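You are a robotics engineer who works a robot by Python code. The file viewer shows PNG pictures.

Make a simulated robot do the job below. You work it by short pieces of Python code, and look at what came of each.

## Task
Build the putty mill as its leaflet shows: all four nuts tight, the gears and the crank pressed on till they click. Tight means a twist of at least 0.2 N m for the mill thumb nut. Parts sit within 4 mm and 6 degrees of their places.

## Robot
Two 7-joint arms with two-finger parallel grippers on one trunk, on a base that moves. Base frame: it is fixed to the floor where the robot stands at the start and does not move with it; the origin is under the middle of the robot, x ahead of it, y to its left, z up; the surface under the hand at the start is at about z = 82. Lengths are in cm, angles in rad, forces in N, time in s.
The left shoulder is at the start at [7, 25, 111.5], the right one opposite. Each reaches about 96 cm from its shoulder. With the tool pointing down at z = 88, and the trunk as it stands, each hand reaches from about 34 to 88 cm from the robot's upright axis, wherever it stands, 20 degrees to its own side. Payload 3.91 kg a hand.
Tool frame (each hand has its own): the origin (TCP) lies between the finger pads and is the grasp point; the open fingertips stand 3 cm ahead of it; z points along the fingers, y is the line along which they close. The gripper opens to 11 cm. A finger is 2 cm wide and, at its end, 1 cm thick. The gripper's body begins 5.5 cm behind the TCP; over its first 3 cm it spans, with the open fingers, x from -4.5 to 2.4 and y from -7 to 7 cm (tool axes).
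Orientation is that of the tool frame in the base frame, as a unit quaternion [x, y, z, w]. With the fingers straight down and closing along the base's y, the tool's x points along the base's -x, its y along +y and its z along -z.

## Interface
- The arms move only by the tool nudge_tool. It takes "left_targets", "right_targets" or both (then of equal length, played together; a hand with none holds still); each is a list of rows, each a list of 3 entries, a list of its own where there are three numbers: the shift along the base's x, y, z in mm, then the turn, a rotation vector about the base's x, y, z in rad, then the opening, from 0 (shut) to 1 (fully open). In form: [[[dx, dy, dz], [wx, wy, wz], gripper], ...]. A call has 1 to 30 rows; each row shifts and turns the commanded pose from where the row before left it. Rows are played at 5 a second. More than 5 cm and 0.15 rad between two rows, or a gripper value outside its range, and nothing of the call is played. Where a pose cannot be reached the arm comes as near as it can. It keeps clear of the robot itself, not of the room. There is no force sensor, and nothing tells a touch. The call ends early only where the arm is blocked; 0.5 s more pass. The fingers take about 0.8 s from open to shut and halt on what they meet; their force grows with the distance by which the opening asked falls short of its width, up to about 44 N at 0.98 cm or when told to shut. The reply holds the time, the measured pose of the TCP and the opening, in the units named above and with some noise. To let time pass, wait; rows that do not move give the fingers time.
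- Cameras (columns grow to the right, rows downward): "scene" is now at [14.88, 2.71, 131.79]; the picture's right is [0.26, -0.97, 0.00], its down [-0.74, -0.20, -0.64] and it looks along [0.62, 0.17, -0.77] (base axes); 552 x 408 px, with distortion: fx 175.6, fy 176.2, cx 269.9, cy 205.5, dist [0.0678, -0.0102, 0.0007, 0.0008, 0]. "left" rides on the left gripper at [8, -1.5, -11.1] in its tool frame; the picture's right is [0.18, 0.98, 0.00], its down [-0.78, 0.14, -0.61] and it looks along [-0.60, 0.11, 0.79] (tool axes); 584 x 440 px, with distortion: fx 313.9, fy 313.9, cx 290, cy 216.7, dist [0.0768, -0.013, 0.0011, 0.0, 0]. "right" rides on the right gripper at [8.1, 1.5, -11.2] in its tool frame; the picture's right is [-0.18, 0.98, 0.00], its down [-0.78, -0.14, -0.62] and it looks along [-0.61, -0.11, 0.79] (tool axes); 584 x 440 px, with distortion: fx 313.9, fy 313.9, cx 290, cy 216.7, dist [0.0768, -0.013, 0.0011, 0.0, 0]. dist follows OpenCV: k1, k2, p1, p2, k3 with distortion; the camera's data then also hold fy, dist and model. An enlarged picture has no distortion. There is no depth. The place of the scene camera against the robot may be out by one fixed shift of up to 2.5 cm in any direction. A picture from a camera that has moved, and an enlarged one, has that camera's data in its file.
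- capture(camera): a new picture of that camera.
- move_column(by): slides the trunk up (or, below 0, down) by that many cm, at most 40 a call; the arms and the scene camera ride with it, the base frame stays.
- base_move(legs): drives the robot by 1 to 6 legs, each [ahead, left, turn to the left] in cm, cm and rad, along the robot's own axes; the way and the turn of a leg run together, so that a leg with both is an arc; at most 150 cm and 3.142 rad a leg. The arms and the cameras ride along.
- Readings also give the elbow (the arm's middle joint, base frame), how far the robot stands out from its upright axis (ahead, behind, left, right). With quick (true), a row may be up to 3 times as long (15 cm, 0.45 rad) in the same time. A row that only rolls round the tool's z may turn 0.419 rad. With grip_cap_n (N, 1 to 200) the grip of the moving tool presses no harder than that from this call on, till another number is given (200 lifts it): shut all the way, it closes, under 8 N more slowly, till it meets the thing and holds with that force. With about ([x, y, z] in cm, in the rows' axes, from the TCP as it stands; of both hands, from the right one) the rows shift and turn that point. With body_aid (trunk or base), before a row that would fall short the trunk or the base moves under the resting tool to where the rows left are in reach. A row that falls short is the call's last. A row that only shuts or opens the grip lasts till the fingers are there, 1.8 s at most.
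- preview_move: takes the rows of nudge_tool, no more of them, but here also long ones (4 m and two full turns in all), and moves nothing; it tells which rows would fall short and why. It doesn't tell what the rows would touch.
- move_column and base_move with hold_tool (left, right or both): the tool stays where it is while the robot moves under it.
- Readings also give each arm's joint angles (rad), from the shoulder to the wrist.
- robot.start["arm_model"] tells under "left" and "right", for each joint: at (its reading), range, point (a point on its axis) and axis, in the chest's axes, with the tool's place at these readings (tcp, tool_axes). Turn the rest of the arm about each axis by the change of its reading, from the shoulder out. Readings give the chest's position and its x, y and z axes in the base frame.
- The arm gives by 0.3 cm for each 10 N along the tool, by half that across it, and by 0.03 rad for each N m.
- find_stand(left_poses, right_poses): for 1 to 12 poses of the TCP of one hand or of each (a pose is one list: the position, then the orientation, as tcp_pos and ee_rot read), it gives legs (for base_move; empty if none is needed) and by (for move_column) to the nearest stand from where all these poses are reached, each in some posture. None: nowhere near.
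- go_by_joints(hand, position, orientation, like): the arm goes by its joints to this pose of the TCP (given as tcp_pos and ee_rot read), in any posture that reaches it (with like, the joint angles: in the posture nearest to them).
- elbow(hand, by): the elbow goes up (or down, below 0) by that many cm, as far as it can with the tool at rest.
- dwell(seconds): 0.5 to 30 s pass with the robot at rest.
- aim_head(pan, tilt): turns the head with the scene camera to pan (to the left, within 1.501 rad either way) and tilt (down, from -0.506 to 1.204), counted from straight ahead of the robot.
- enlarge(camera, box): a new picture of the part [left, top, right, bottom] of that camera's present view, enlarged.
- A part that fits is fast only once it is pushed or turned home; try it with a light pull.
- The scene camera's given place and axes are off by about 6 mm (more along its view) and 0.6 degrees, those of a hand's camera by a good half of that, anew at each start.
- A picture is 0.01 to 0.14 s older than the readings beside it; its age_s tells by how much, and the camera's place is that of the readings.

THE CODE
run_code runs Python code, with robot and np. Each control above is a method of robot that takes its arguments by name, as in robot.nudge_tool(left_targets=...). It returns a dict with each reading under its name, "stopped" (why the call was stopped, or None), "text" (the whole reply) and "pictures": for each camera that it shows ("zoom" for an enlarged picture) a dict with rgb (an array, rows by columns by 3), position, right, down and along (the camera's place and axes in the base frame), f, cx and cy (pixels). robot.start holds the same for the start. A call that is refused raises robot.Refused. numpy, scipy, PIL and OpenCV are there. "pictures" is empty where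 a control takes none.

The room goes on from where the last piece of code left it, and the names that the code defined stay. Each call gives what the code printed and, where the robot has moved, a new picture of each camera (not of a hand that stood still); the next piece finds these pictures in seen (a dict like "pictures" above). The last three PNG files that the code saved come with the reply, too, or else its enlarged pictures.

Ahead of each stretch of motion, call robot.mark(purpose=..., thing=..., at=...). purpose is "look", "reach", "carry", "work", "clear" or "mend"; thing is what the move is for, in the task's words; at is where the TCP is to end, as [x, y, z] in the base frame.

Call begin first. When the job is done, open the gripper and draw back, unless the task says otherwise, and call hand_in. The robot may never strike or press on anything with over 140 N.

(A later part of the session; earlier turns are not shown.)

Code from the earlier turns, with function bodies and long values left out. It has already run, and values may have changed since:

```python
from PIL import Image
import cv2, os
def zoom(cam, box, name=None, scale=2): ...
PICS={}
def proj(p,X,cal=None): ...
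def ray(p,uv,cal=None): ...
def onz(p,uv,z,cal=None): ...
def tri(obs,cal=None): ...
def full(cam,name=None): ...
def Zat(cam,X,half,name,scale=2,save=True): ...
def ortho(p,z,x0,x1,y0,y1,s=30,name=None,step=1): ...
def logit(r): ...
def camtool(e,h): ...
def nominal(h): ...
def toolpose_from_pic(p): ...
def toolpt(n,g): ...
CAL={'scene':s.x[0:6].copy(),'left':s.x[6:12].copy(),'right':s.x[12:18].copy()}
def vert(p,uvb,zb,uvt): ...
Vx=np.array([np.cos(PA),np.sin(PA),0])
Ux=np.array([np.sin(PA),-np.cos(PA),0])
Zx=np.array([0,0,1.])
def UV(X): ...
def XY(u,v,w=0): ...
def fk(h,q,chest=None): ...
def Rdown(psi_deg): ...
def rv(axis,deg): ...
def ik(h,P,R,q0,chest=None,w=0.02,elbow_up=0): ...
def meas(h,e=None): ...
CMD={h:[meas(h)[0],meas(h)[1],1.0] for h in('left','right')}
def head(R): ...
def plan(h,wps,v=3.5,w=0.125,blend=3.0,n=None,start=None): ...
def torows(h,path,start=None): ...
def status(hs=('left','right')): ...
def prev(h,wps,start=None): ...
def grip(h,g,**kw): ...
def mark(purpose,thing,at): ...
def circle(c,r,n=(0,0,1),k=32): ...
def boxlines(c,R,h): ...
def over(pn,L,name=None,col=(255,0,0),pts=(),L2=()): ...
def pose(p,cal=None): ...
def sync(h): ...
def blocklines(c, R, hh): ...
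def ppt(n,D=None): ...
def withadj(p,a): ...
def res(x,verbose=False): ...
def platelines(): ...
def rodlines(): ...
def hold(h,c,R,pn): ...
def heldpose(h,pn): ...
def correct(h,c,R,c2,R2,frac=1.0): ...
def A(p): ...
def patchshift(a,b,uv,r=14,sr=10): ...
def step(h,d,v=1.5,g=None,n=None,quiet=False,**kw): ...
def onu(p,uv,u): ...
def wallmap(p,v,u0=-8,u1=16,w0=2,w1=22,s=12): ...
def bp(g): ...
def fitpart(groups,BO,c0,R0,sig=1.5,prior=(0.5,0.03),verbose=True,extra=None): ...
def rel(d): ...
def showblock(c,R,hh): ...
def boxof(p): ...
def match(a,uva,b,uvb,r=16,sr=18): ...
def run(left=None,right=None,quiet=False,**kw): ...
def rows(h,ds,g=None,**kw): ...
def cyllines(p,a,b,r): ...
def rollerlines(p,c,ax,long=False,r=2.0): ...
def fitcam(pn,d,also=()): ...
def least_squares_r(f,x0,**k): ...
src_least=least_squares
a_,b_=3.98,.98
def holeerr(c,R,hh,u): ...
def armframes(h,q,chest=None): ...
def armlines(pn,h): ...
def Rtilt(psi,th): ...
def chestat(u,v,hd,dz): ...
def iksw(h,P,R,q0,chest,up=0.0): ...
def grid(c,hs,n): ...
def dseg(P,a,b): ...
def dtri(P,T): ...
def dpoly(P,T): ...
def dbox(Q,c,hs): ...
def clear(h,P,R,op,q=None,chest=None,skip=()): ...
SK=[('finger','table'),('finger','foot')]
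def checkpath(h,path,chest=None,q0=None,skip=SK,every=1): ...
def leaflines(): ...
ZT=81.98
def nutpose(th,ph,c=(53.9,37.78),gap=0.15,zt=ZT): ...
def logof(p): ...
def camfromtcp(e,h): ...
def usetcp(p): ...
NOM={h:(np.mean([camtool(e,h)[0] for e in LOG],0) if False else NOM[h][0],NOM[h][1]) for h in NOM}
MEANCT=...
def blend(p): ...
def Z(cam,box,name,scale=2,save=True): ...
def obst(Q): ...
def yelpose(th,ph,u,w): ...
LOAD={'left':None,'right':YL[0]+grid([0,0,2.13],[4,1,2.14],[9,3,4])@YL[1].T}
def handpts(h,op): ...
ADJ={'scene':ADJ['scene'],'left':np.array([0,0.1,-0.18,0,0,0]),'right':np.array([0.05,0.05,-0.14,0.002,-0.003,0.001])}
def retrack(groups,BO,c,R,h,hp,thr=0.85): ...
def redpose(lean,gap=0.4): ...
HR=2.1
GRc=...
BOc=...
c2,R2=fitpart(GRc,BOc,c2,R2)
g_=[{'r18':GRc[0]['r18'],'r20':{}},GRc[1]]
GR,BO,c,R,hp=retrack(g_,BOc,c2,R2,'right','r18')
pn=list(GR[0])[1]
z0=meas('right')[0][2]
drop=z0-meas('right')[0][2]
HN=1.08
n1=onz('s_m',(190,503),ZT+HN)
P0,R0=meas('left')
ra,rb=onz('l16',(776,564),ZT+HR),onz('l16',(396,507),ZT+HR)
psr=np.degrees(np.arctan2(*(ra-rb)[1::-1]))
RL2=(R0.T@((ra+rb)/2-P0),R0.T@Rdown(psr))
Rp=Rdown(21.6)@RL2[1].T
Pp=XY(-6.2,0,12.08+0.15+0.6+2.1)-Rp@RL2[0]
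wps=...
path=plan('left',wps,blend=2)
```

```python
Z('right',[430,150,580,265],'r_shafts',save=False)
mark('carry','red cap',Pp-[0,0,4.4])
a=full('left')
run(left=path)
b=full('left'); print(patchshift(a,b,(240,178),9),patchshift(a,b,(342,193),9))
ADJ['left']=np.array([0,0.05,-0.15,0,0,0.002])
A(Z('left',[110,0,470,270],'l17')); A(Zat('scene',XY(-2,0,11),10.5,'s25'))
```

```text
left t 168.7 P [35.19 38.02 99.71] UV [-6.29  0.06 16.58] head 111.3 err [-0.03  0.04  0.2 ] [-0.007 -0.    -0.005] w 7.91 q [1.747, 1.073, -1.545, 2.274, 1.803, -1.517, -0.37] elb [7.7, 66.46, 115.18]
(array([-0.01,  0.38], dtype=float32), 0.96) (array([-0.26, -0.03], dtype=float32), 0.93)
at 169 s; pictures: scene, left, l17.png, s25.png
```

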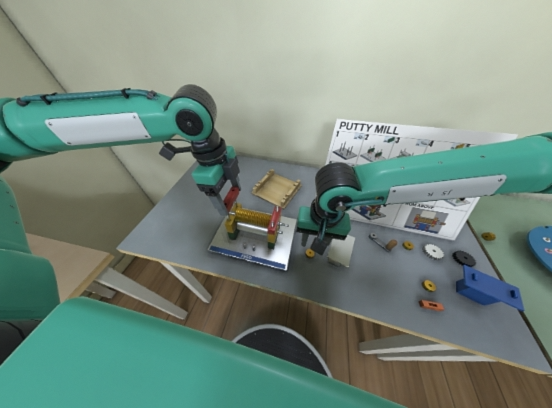

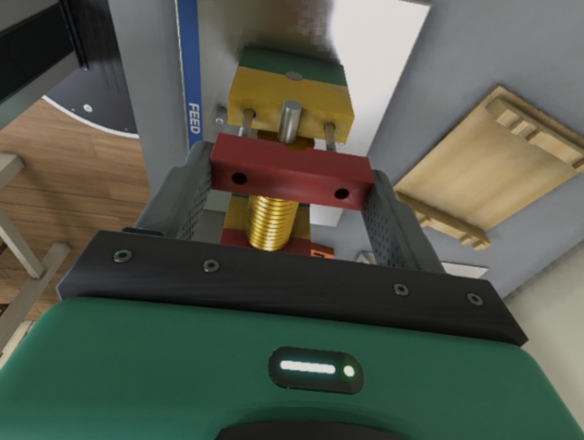

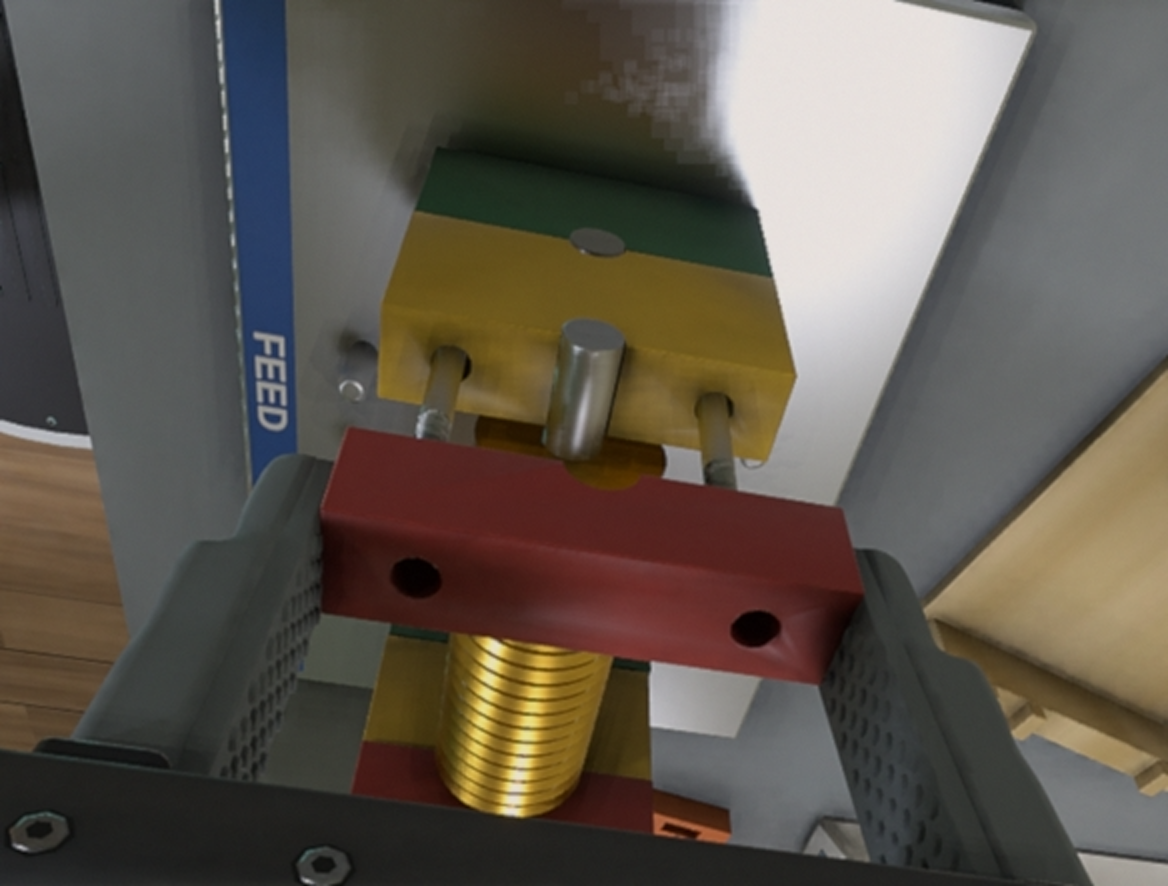

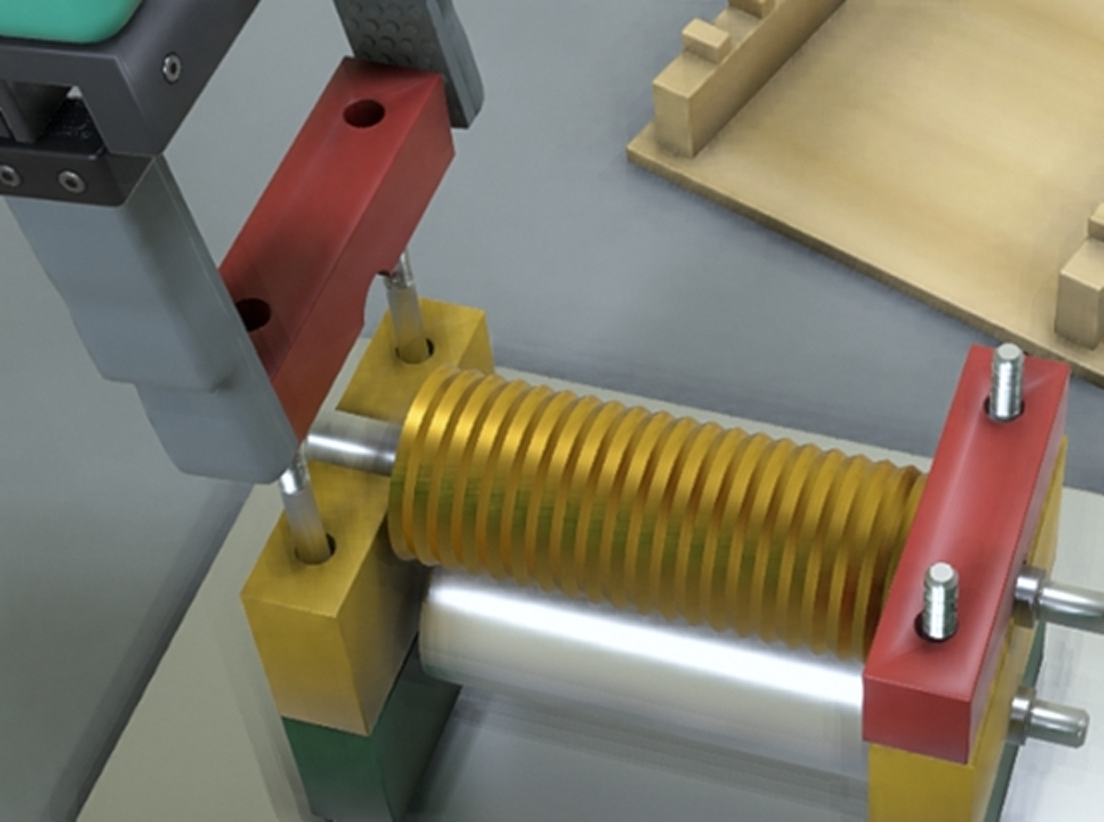

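```python
least_squares=least_squares_r
GR=[{'l17':{'cBL':(1030,31),'cBR':(737,737),'pFL':(351,387),(-6.2,-2.6,8.3):(449,362),(-6.2,2.6,8.3):(712,408),(-6.2,-2.6,10.5):(434,414),(-6.2,2.6,10.5):(720,467)}},
{'s25':{'tFR':(940,573),'tBR':(1009,353),(-6.2,-2.6,10.5):(293,483),(-6.2,2.6,10.5):(399,278),(-6.2,-2.6,8.3):(314,549),(-6.2,2.6,8.3):(412,350)}}]
BO={'l17':[((2.6,0,0),(756,628)),((-2.6,0,0),(416,577)),((-a_,-b_,0),(321,512)),((a_,-b_,0),(864,598)),((-a_,-b_,HR),(348,428)),((a_,-b_,HR),(842,508)),((a_,b_,0),(822,683))],
's25':[((2.6,0,0),(364,113)),((a_,-b_,0),(346,56)),((a_,b_,0),(443,73)),((a_,b_,HR),(455,152)),((-2.6,0,0),(250,314))]}
P0,R0=meas('left'); c,R=fitpart(GR,BO,P0+R0@RL2[0],R0@RL2[1]); showblock(c,R,HR)
RO=sum([cyllines('l17',XY(-6.2,v,8.3),XY(-6.2,v,10.5),.3) for v in(-2.6,2.6)],[])
over('l17',blocklines(c,R,HR),L2=RO+platelines())
over('s25',blocklines(c,R,HR),L2=sum([cyllines('s25',XY(-6.2,v,8.3),XY(-6.2,v,10.5),.3) for v in(-2.6,2.6)],[])+[circle(ppt(n),.2) for n in('tFL','tFR','tBR','tBL')])
```

```text
l17 cBL [ 2.2 -1.9]
  l17 cBR [-3.2  0.5]
  l17 pFL [0.2 2.9]
  l17 (-6.2, 2.6, 8.3) [-0.8 -2.3]
  l17 (-6.2, -2.6, 10.5) [2.2 7.2]
  l17 (3.98, -0.98, 0) [-0.4 -4.4]
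  l17 (3.98, 0.98, 0) [-3.1  0.4]
  s25 (-6.2, 2.6, 10.5) [-0.9  2.6]
cost 25.1 adj [[0.034, 0.043, -0.007, 0.007, -0.003, 0.006], [-0.071, 0.034, -0.233, 0.001, -0.0, -0.001]] sd [0.026 0.027 0.035 0.01  0.005 0.004]
holes [array([-6.31,  2.82, 12.83]), array([-6.33, -2.38, 12.87])] head 21.43 down [-0.015 -0.006 -1.   ]
at 169 s; pictures: l17.png, s25.png
```

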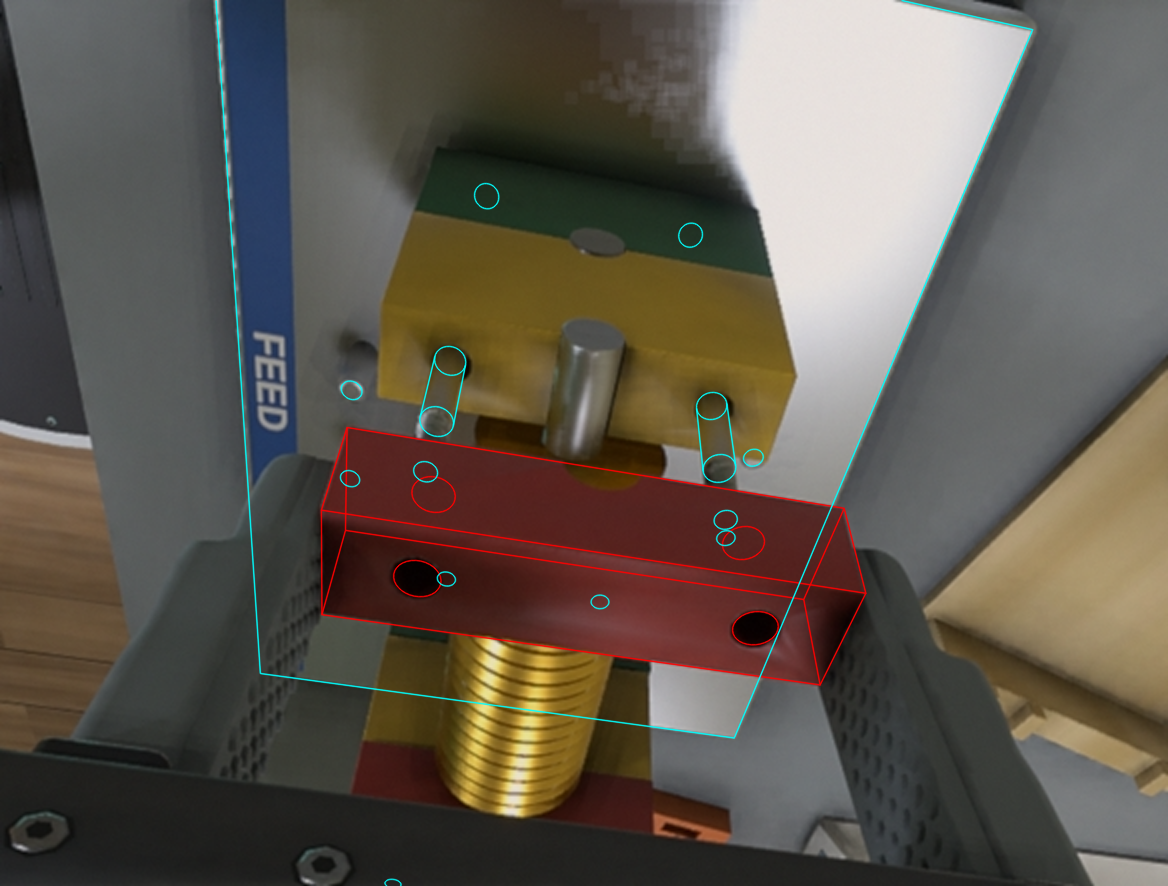

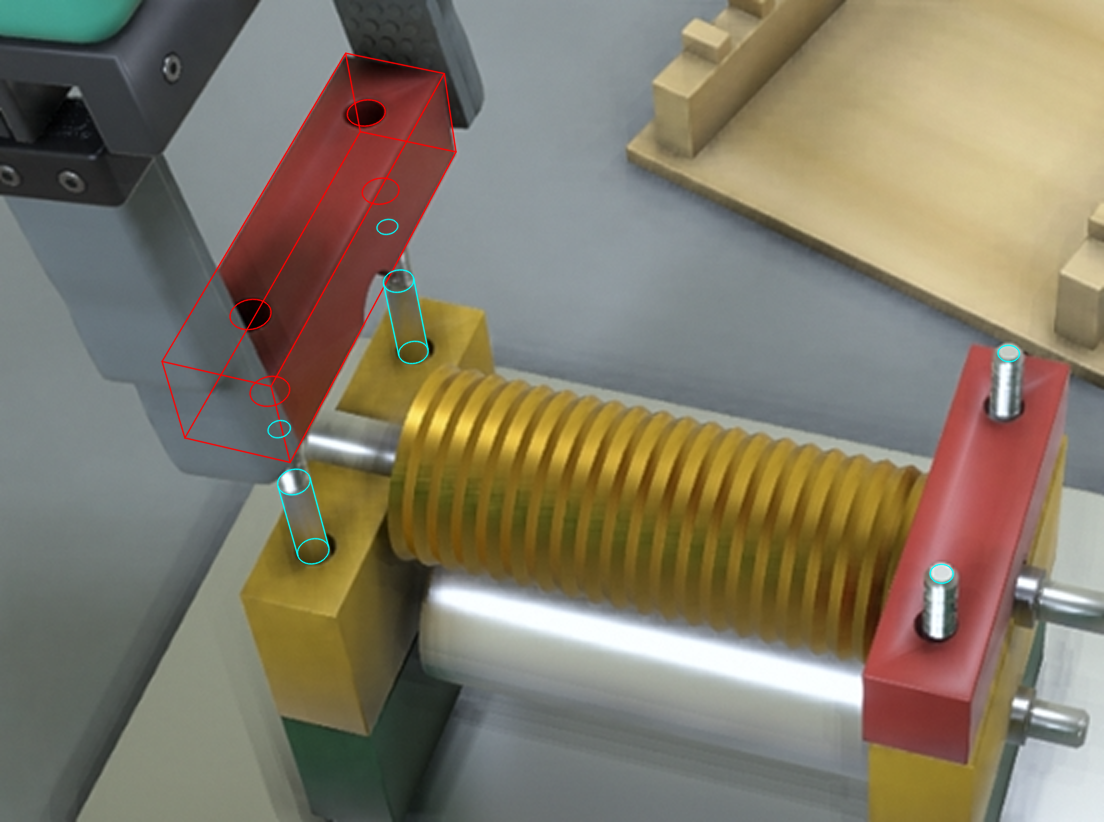

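```python
rows('left',[0.11*Ux-0.23*Vx-0.2*Zx,-0.25*Zx])
GR,BO,c,R,hp=retrack(GR,BO,c,R,'left','l17'); showblock(c,R,HR)
e=holeerr(c,R,HR,-6.2); print(e)
if np.hypot(e[0],e[1])<0.15:
    z0=meas('left')[0][2]; gap=e[2]-12.08
    rows('left',[-0.6*(e[0]*Ux+e[1]*Vx)-0.15*Zx,-0.3*Zx,-(gap+0.1)*Zx])
    drop=z0-meas('left')[0][2]; print('drop',drop,'gap',gap)
    if drop>gap+0.3:
        step('left',-(e[2]-drop-8.3+0.0)*Zx,v=1.1)
A(Zat('scene',XY(-2,0,10),9,'s23'))
```

```text
left t 169.6 P [35.14 37.93 99.24] UV [-6.22 -0.02 16.11] head 111.3 err [0.09 0.14 0.18] [-0.007 -0.    -0.005] w 7.91 q [1.738, 1.073, -1.548, 2.283, 1.792, -1.51, -0.365] elb [7.95, 66.48, 115.3]
lost [('s25', (-6.2, -2.6, 10.5)), ('s25', (-6.2, 2.6, 10.5))]
holes [array([-6.19,  2.61, 12.43]), array([-6.21, -2.59, 12.47])] head 21.37 down [-0.017 -0.007 -1.   ]
[ 0.    0.01 12.45]
left t 170.5 P [35.13 37.93 98.15] UV [-6.23 -0.03 15.02] head 111.3 err [0.09 0.14 0.01] [-0.007 -0.    -0.005] w 7.91 q [1.719, 1.075, -1.559, 2.285, 1.768, -1.496, -0.365] elb [7.73, 66.22, 114.64]
drop 1.0899999999999892 gap 0.3699999999999992
left t 172.1 P [35.23 37.98 95.09] UV [-6.24  0.08 11.96] head 111.2 err [0.19 0.19 0.01] [-0.011  0.005 -0.007] w 7.91 q [1.656, 1.079, -1.588, 2.293, 1.696, -1.452, -0.368] elb [7.77, 66.27, 113.16]
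at 172 s; pictures: scene, left, s23.png
```

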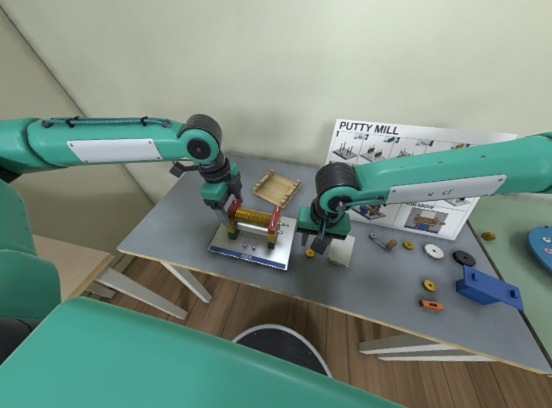

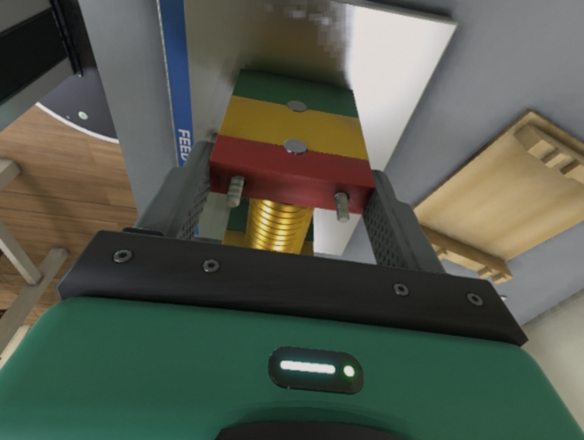

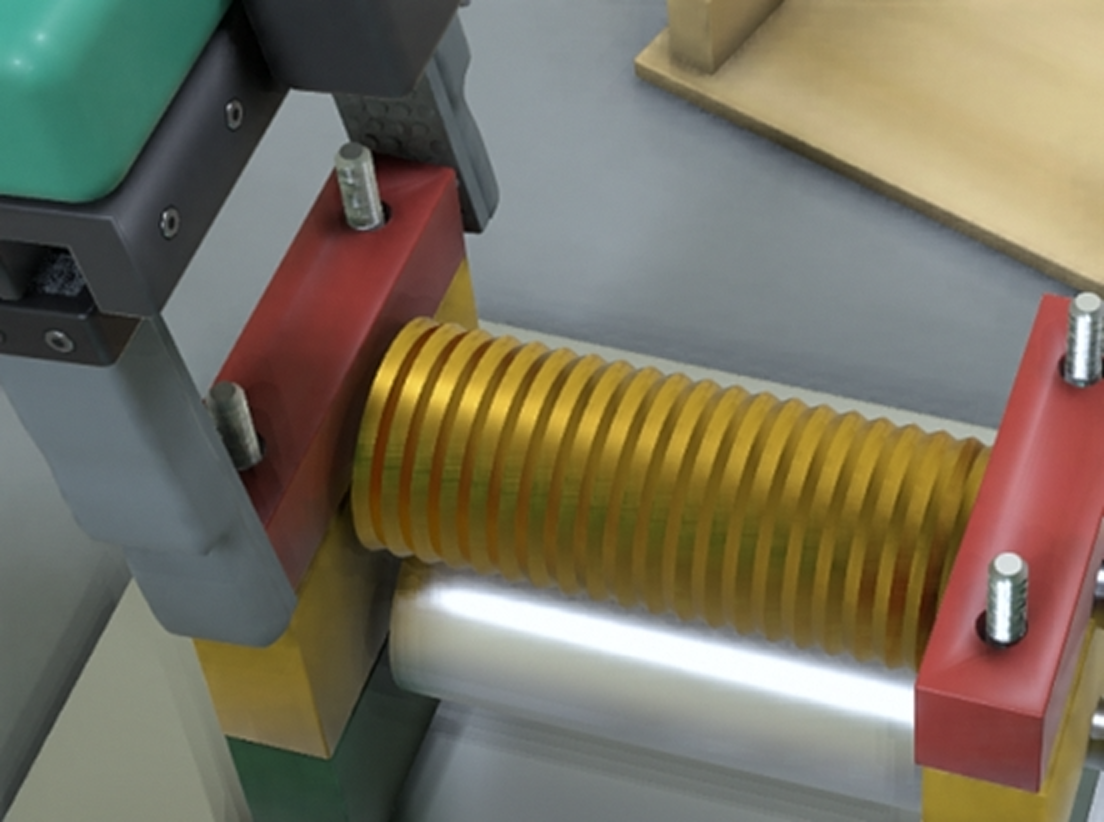

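```python
least_squares=src_least; LOAD['left']=None
mark('clear','red cap',XY(-22,5,17))
grip('left',0.88,quiet=True)
wps=[(CMD['left'][0]+4.5*Zx-0.6*Ux,None,None),(XY(-22,4.5,17),Rtilt(100,-40),1.0)]
t=prev('left',wps); print(t)
run(left=plan('left',wps,blend=1.5))
n1=onz('r22',(555,543),ZT+HN); print(UV(n1),np.linalg.norm(onz('r22',(446,545),ZT+HN)-onz('r22',(665,540),ZT+HN)),np.linalg.norm(onz('r22',(526,543),ZT+HN)-onz('r22',(585,543),ZT+HN)),vert('r22',(557,402),ZT,(554,437)))
P,R=meas('right'); d=n1-P; print('nut in tool',R.T@d)
mark('reach','nut',np.r_[n1[:2],ZT+3.1])
step('right',np.r_[d[:2],ZT+3.12-P[2]],v=1.8,g=0.34)
grip('right',0.0,grip_cap_n=20)
Z('right',[230,110,350,200],'r23'); A(Zat('left',XY(0,0,11),8,'l18'))
```

```text
every row is in reach
left t 175.2 P [ 33.72  54.34 100.37] UV [-22.     4.7   17.24] head 99.7 err [0.18 0.08 0.24] [-0.008 -0.001 -0.006] w 10.93 q [1.546, 1.412, -1.45, 1.848, 2.276, -1.494, -1.339] elb [-5.46, 66.44, 111.52]
[17.83 -2.06 -0.07] 2.4847860601657628 0.6693054378445192 (array([40.91, 14.51, 81.98]), array([40.92, 14.49, 83.06]), np.float64(1.08))
nut in tool [0.1866 0.0131 7.3902]
right t 176.7 P [41.96 14.89 85.18] UV [17.71 -2.16  2.05] head 205.0 err [-0.02  0.2   0.03] [-0.011  0.002 -0.001] w 3.79 q [1.7, 0.328, -1.906, 2.115, -1.616, 1.262, -1.426] elb [59.51, -15.52, 115.71]
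right t 177.8 P [41.99 14.86 85.17] UV [17.75 -2.14  2.04] head 205.1 err [0.01 0.17 0.02] [-0.003  0.003  0.001] w 2.26 q [1.698, 0.333, -1.904, 2.117, -1.618, 1.258, -1.428] elb [59.43, -16.03, 115.86]
at 178 s; pictures: scene, right, left, r23.png, l18.png
```

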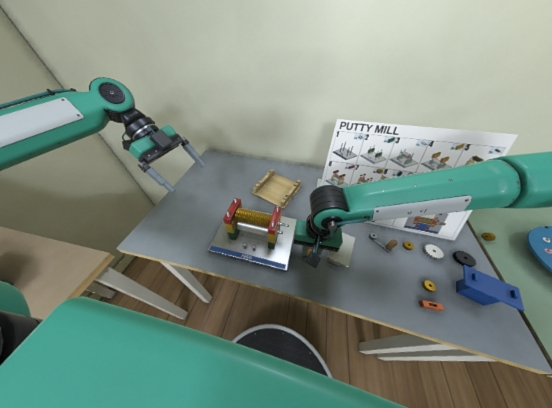

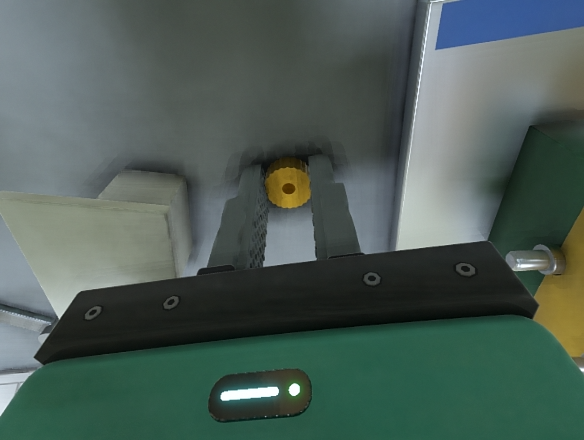

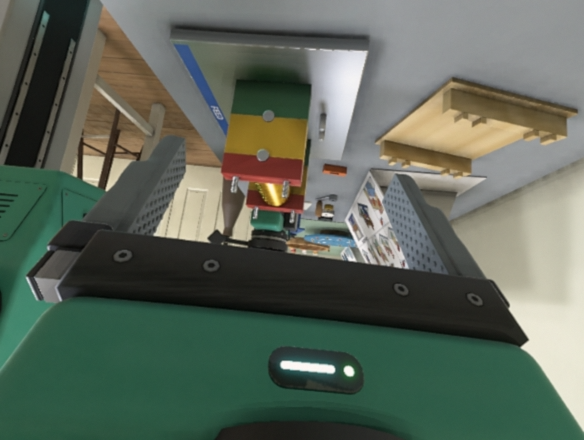

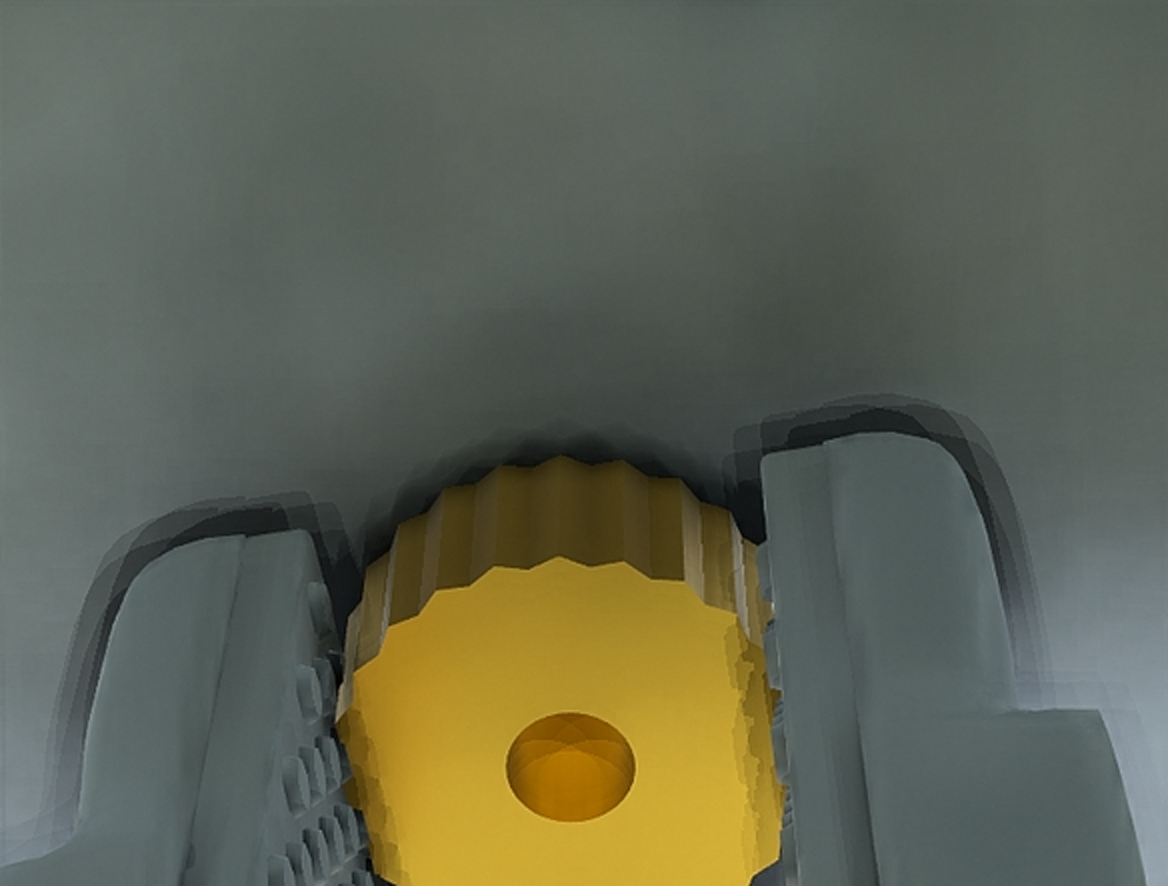

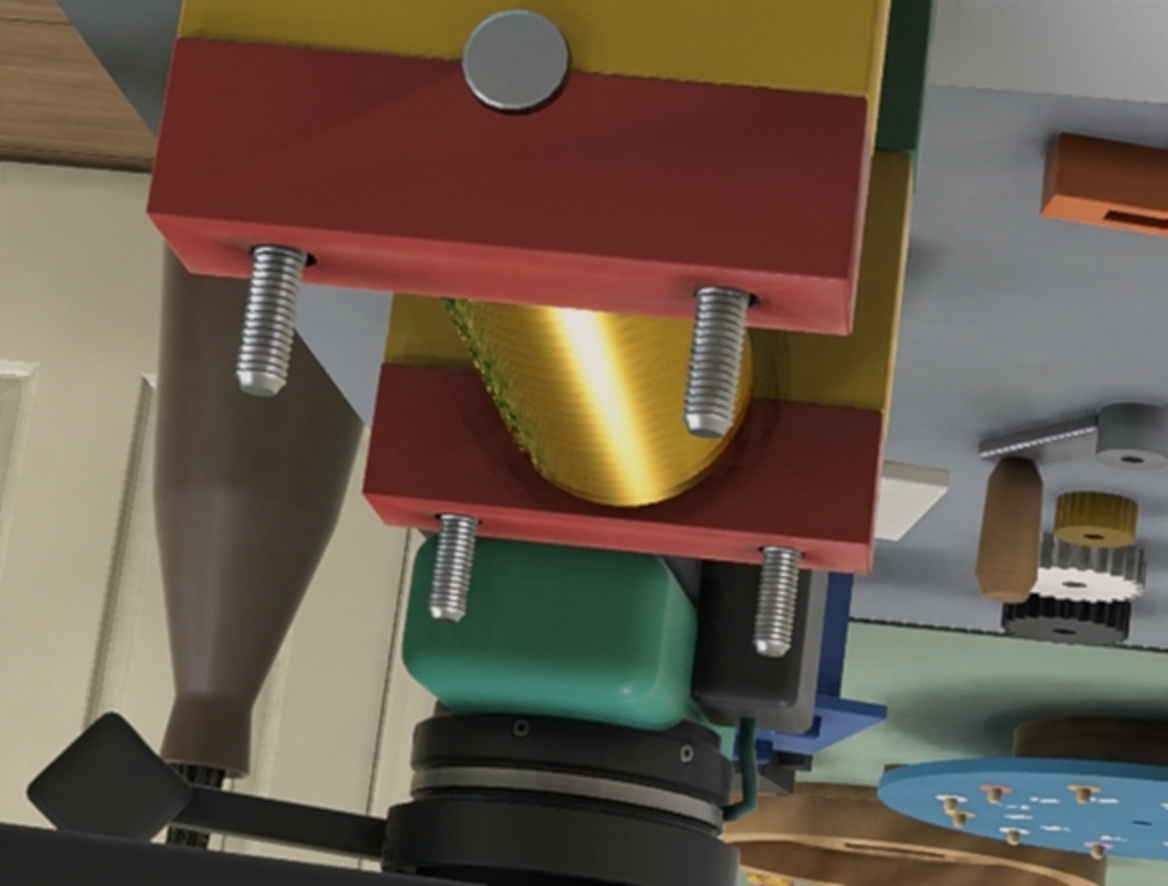

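```python
print(status())
```

```text
left t 177.8 P [ 33.7   54.31 100.36] UV [-21.98   4.67  17.23] head 99.8 err [0.16 0.05 0.23] [-0.007 -0.    -0.004] w 10.93 q [1.546, 1.412, -1.452, 1.85, 2.274, -1.492, -1.337] elb [-5.46, 66.44, 111.52]
right t 177.8 P [41.99 14.86 85.17] UV [17.75 -2.14  2.04] head 205.1 err [0.01 0.17 0.02] [-0.003  0.003  0.001] w 2.26 q [1.698, 0.333, -1.904, 2.117, -1.618, 1.258, -1.428] elb [59.43, -16.03, 115.86]
None
at 178 s; pictures: none, as the robot has not moved
```

```python
print(ADJ)
p=full('right'); Image.fromarray(cv2.resize(p['rgb'],None,fx=2,fy=2,interpolation=cv2.INTER_CUBIC)).save('a.png')
p=full('scene'); Image.fromarray(cv2.resize(p['rgb'],None,fx=2,fy=2,interpolation=cv2.INTER_CUBIC)).save('b.png')
p=full('left'); Image.fromarray(cv2.resize(p['rgb'],None,fx=2,fy=2,interpolation=cv2.INTER_CUBIC)).save('c.png')
```

```text
{'scene': array([-0.0718,  0.0084, -0.2115,  0.0016,  0.0001, -0.0014]), 'left': array([-0.0384, -0.0436,  0.0494,  0.0091, -0.0033,  0.0062]), 'right': array([ 0.2178,  0.2444, -0.2139, -0.0031,  0.0022,  0.0007])}
at 178 s; pictures: a.png, b.png, c.png
```

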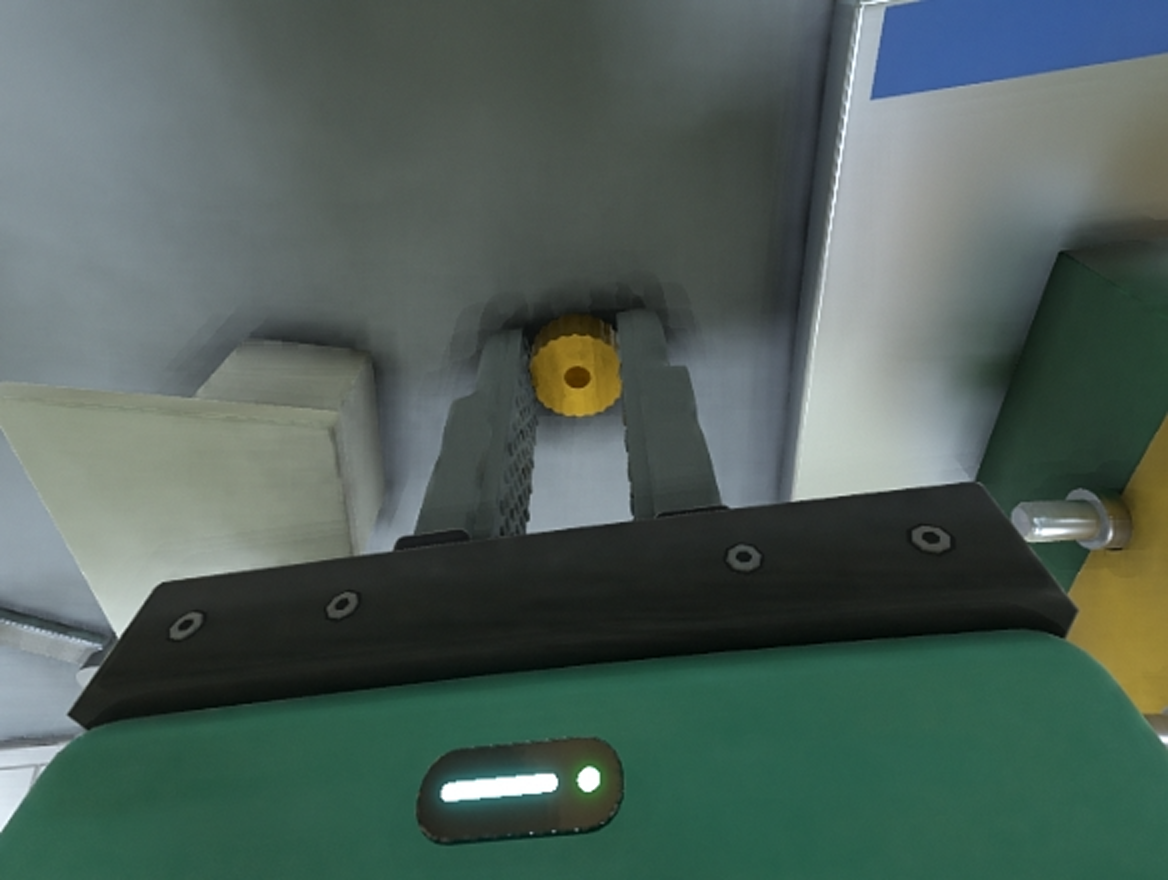

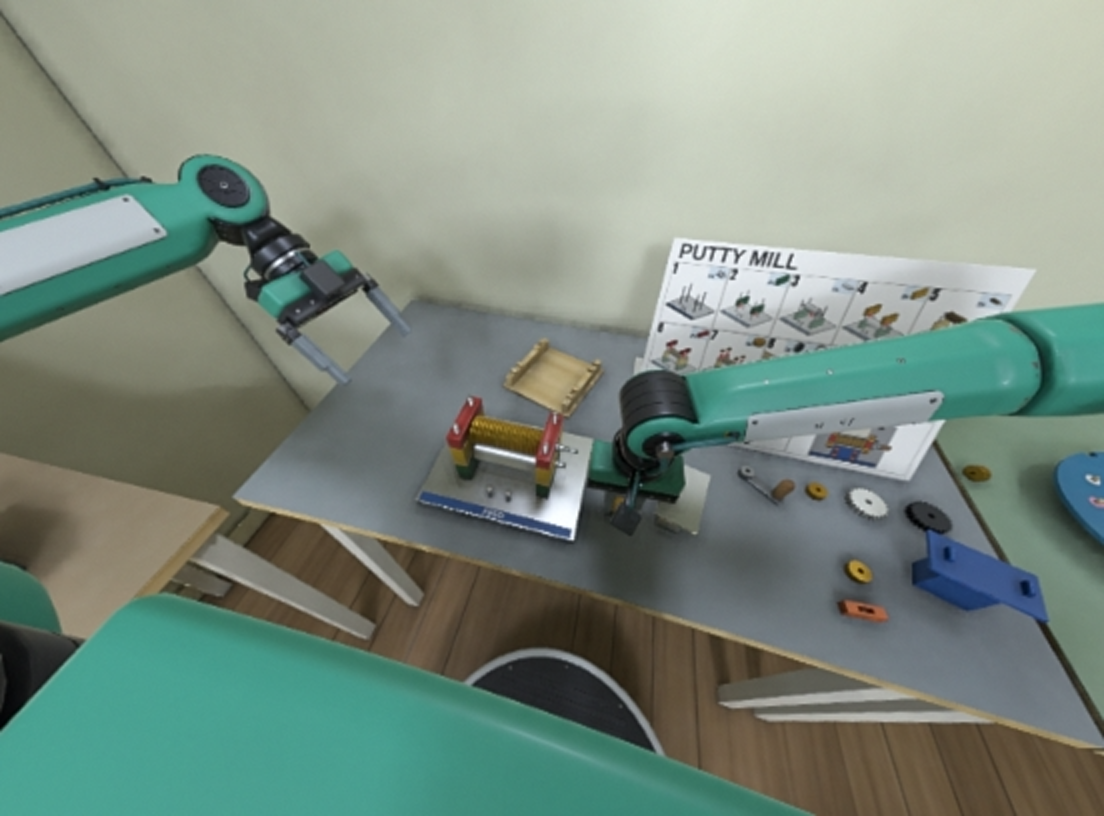

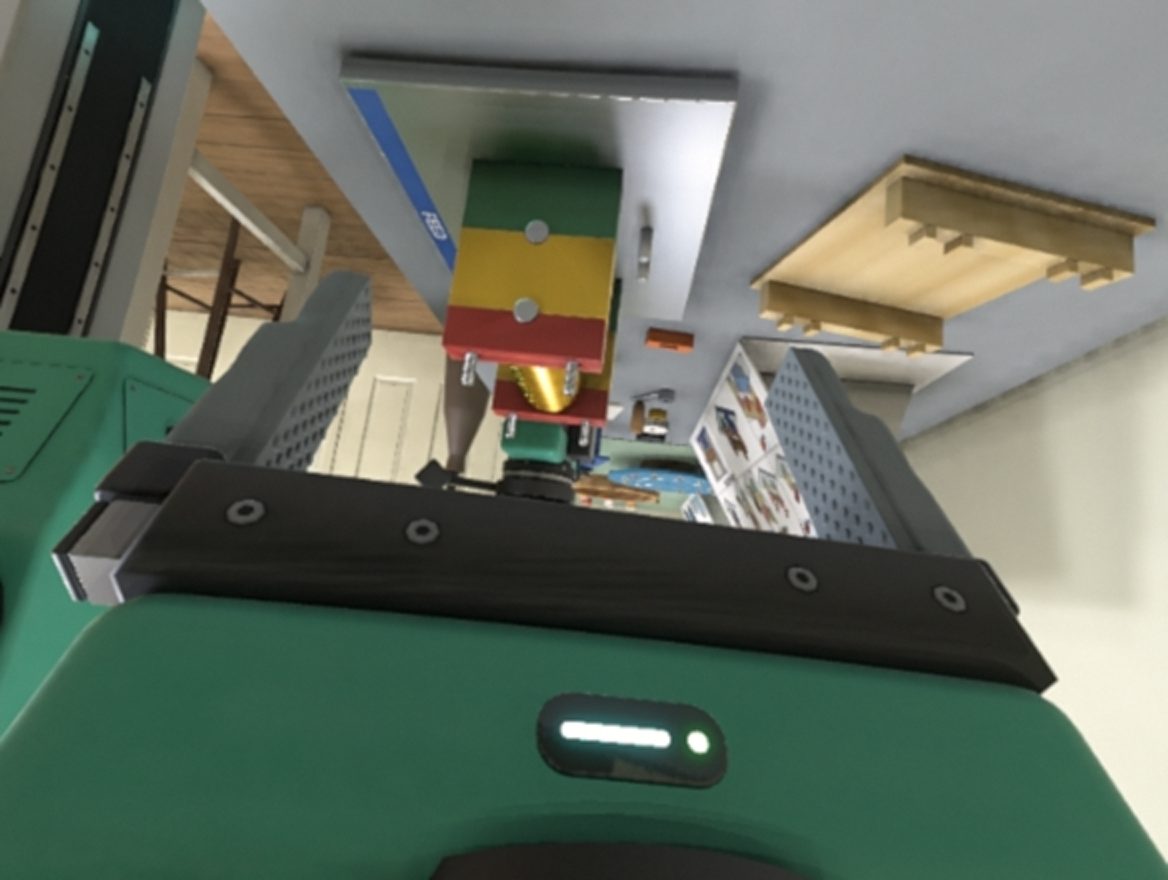

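```python
p=Z('right',[255,140,325,215],'r24')
print(p['rgb'].shape)
P,R=meas('right')
X=onz('r23',(571,767),ZT+1.08); print(UV(X), R.T@(X-P))
Rp,Pp=toolpose_from_pic(PICS['r23']); print(Rp.T@(X-Pp))
print(NOM['right'],MEANCT['right'],CAL)
# yellow mask and hole
def nutfit(pn,guess=None):
    im=PICS[pn]['rgb'].astype(float); return im
```

```text
(886, 1168, 3)
[17.64 -2.03 -0.07] [-0.1271  0.1009  2.1094]
[-0.1598  0.0035  2.1298]
(array([  8.03,   1.45, -11.22]), array([[-0.1799, -0.7755, -0.6052],
       [ 0.9837, -0.1412, -0.1114],
       [ 0.0009, -0.6154,  0.7882]])) (array([  8.1063,   1.5061, -11.1959]), array([[-0.1786, -0.7757, -0.6053],
       [ 0.9839, -0.1405, -0.1102],
       [ 0.0004, -0.6153,  0.7883]])) {'scene': array([ 0.    ,  0.    ,  0.    ,  0.0103,  0.0149, -0.0006, -0.9685,  1.9858,  0.1517]), 'left': array([-0.1001,  0.0981, -0.8952, -0.0032,  0.0007,  0.0008]), 'right': array([ 0.1245, -0.2039, -0.3608,  0.0014,  0.0008, -0.0039])}
at 178 s; pictures: r24.png
```

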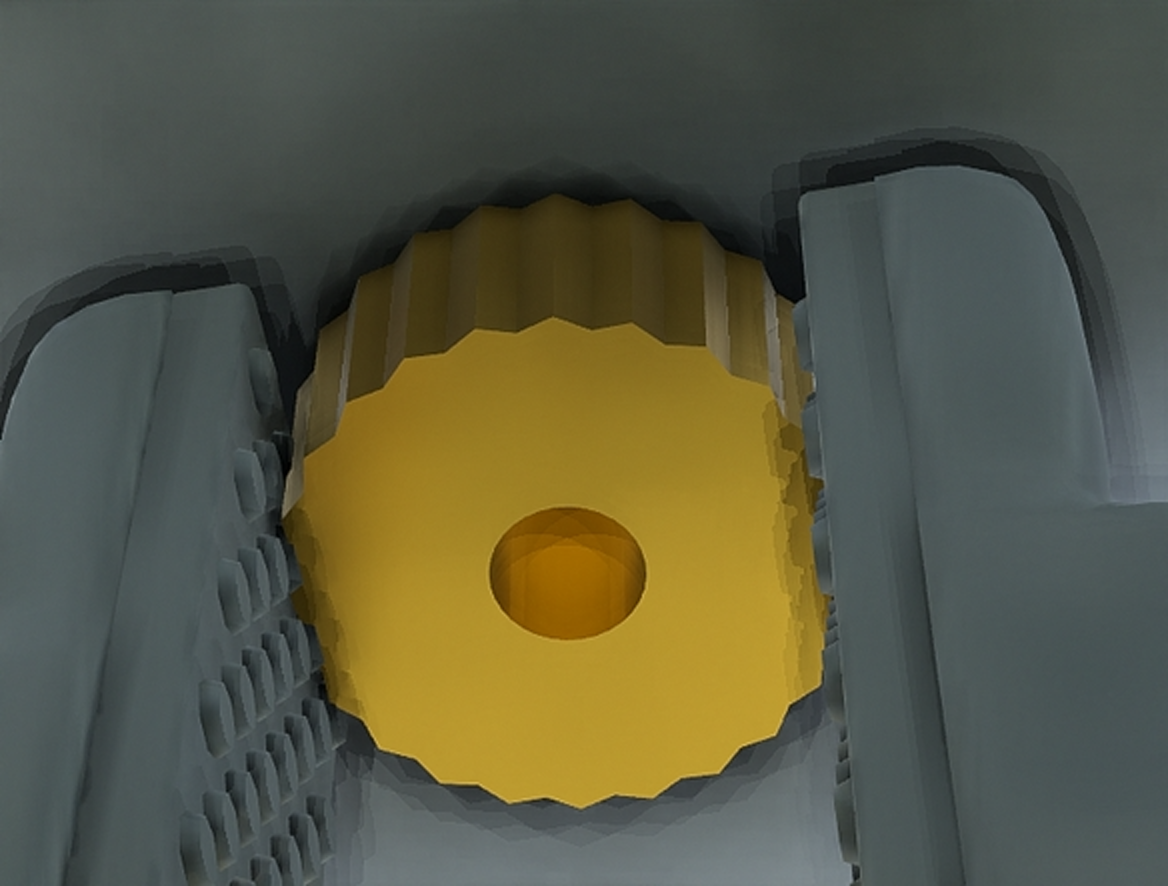

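```python
def toolpic(p):
    """copy of a hand picture whose camera stands in the tool frame"""
    p=PICS[p] if isinstance(p,str) else p
    q={k:v for k,v in p.items() if k!='adj'}; t0,R0=MEANCT[p['cam']]; q['position']=t0; q['right'],q['down'],q['along']=R0.T; return q
q=toolpic('r24')
for n,uv,z in [('R tip',(803,195),3),('L tip',(247,285),3),('hole',(568,573),2.12),('top front tooth',(554,318),2.12),('top back tooth',(581,808),2.12),('bottom front tooth',(556,194),3.2)]:
    print(n,onz(q,uv,z))
# auto fit of the hole ellipse
def holefit(pn,g,rad=110,thr=None):
    im=PICS[pn]['rgb'].astype(float); G=cv2.GaussianBlur(im[...,1],(0,0),1.5); pts=[]
    from scipy.ndimage import map_coordinates as mc
    for a in np.linspace(0,2*np.pi,72,endpoint=False):
        r=np.arange(rad*0.3,rad,0.5); v=mc(G,[g[1]+r*np.sin(a),g[0]+r*np.cos(a)],order=1); d=np.gradient(v); i=np.argmax(d); pts.append((g[0]+r[i]*np.cos(a),g[1]+r[i]*np.sin(a)))
    pts=np.array(pts,np.float32); e=cv2.fitEllipse(pts)
    for _ in range(3):
        c=np.array(e[0]); th=np.radians(e[2]); M=np.array([[np.cos(th),np.sin(th)],[-np.sin(th),np.cos(th)]]); rr=np.linalg.norm(((pts-c)@M.T)/(np.array(e[1])/2),axis=1); k=np.abs(rr-1)<max(0.03,2*np.median(np.abs(rr-1))); e=cv2.fitEllipse(pts[k])
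    return e,k.mean()
print(holefit('r24',(568,573)))
```

```text
R tip [1.0814 1.2977 3.    ]
L tip [ 1.0742 -1.1298  3.    ]
hole [-0.0622  0.0807  2.12  ]
top front tooth [1.1616 0.2436 2.12  ]
top back tooth [-1.3034 -0.084   2.12  ]
bottom front tooth [1.1685 0.2442 3.2   ]
(((567.3427124023438, 573.0423583984375), (132.9579315185547, 157.18467712402344), 90.67387390136719), np.float64(1.0))
at 178 s; pictures: none, as the robot has not moved
```

```python
NT=np.array([-0.14,0,3.2])   # nut bottom centre in the tool frame
R=CMD['right'][1]
tgt=XY(6.2,-2.6,12.08+0.15+1.6)-R@NT
print(UV(tgt))
mark('carry','thumb nut',tgt)
path=plan('right',[(XY(17.75,-2.2,8),None,None),(XY(13.5,-2.5,17.6),None,None),(tgt,None,None)],v=3.0,blend=2.5)
print(len(path),[UV(p[0]).round(1).tolist() for p in path])
run(right=path)
c=XY(6.2,-2.6,12.5)
Zat('right',c,5,'r25'); Zat('left',c,4,'l25'); Zat('scene',c,7,'s25')
```

```text
[ 6.21 -2.74 17.03]
10 [[17.9, -2.2, 3.2], [17.8, -2.2, 5.4], [17.4, -2.2, 8.2], [16.5, -2.3, 10.8], [15.4, -2.4, 13.4], [14.2, -2.4, 15.9], [12.3, -2.5, 17.2], [9.6, -2.6, 17.3], [7.3, -2.7, 17.1], [6.2, -2.7, 17.0]]
right t 180.3 P [ 37.26  25.55 100.15] UV [ 6.07 -2.61 17.02] head 205.1 err [ 0.07  0.18 -0.01] [-0.001  0.004  0.001] w 2.28 q [1.906, 0.079, -1.655, 1.883, -1.267, 1.417, -1.433] elb [55.1, -6.52, 124.56]
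at 180 s; pictures: scene, right, r25.png, l25.png, s25.png
```

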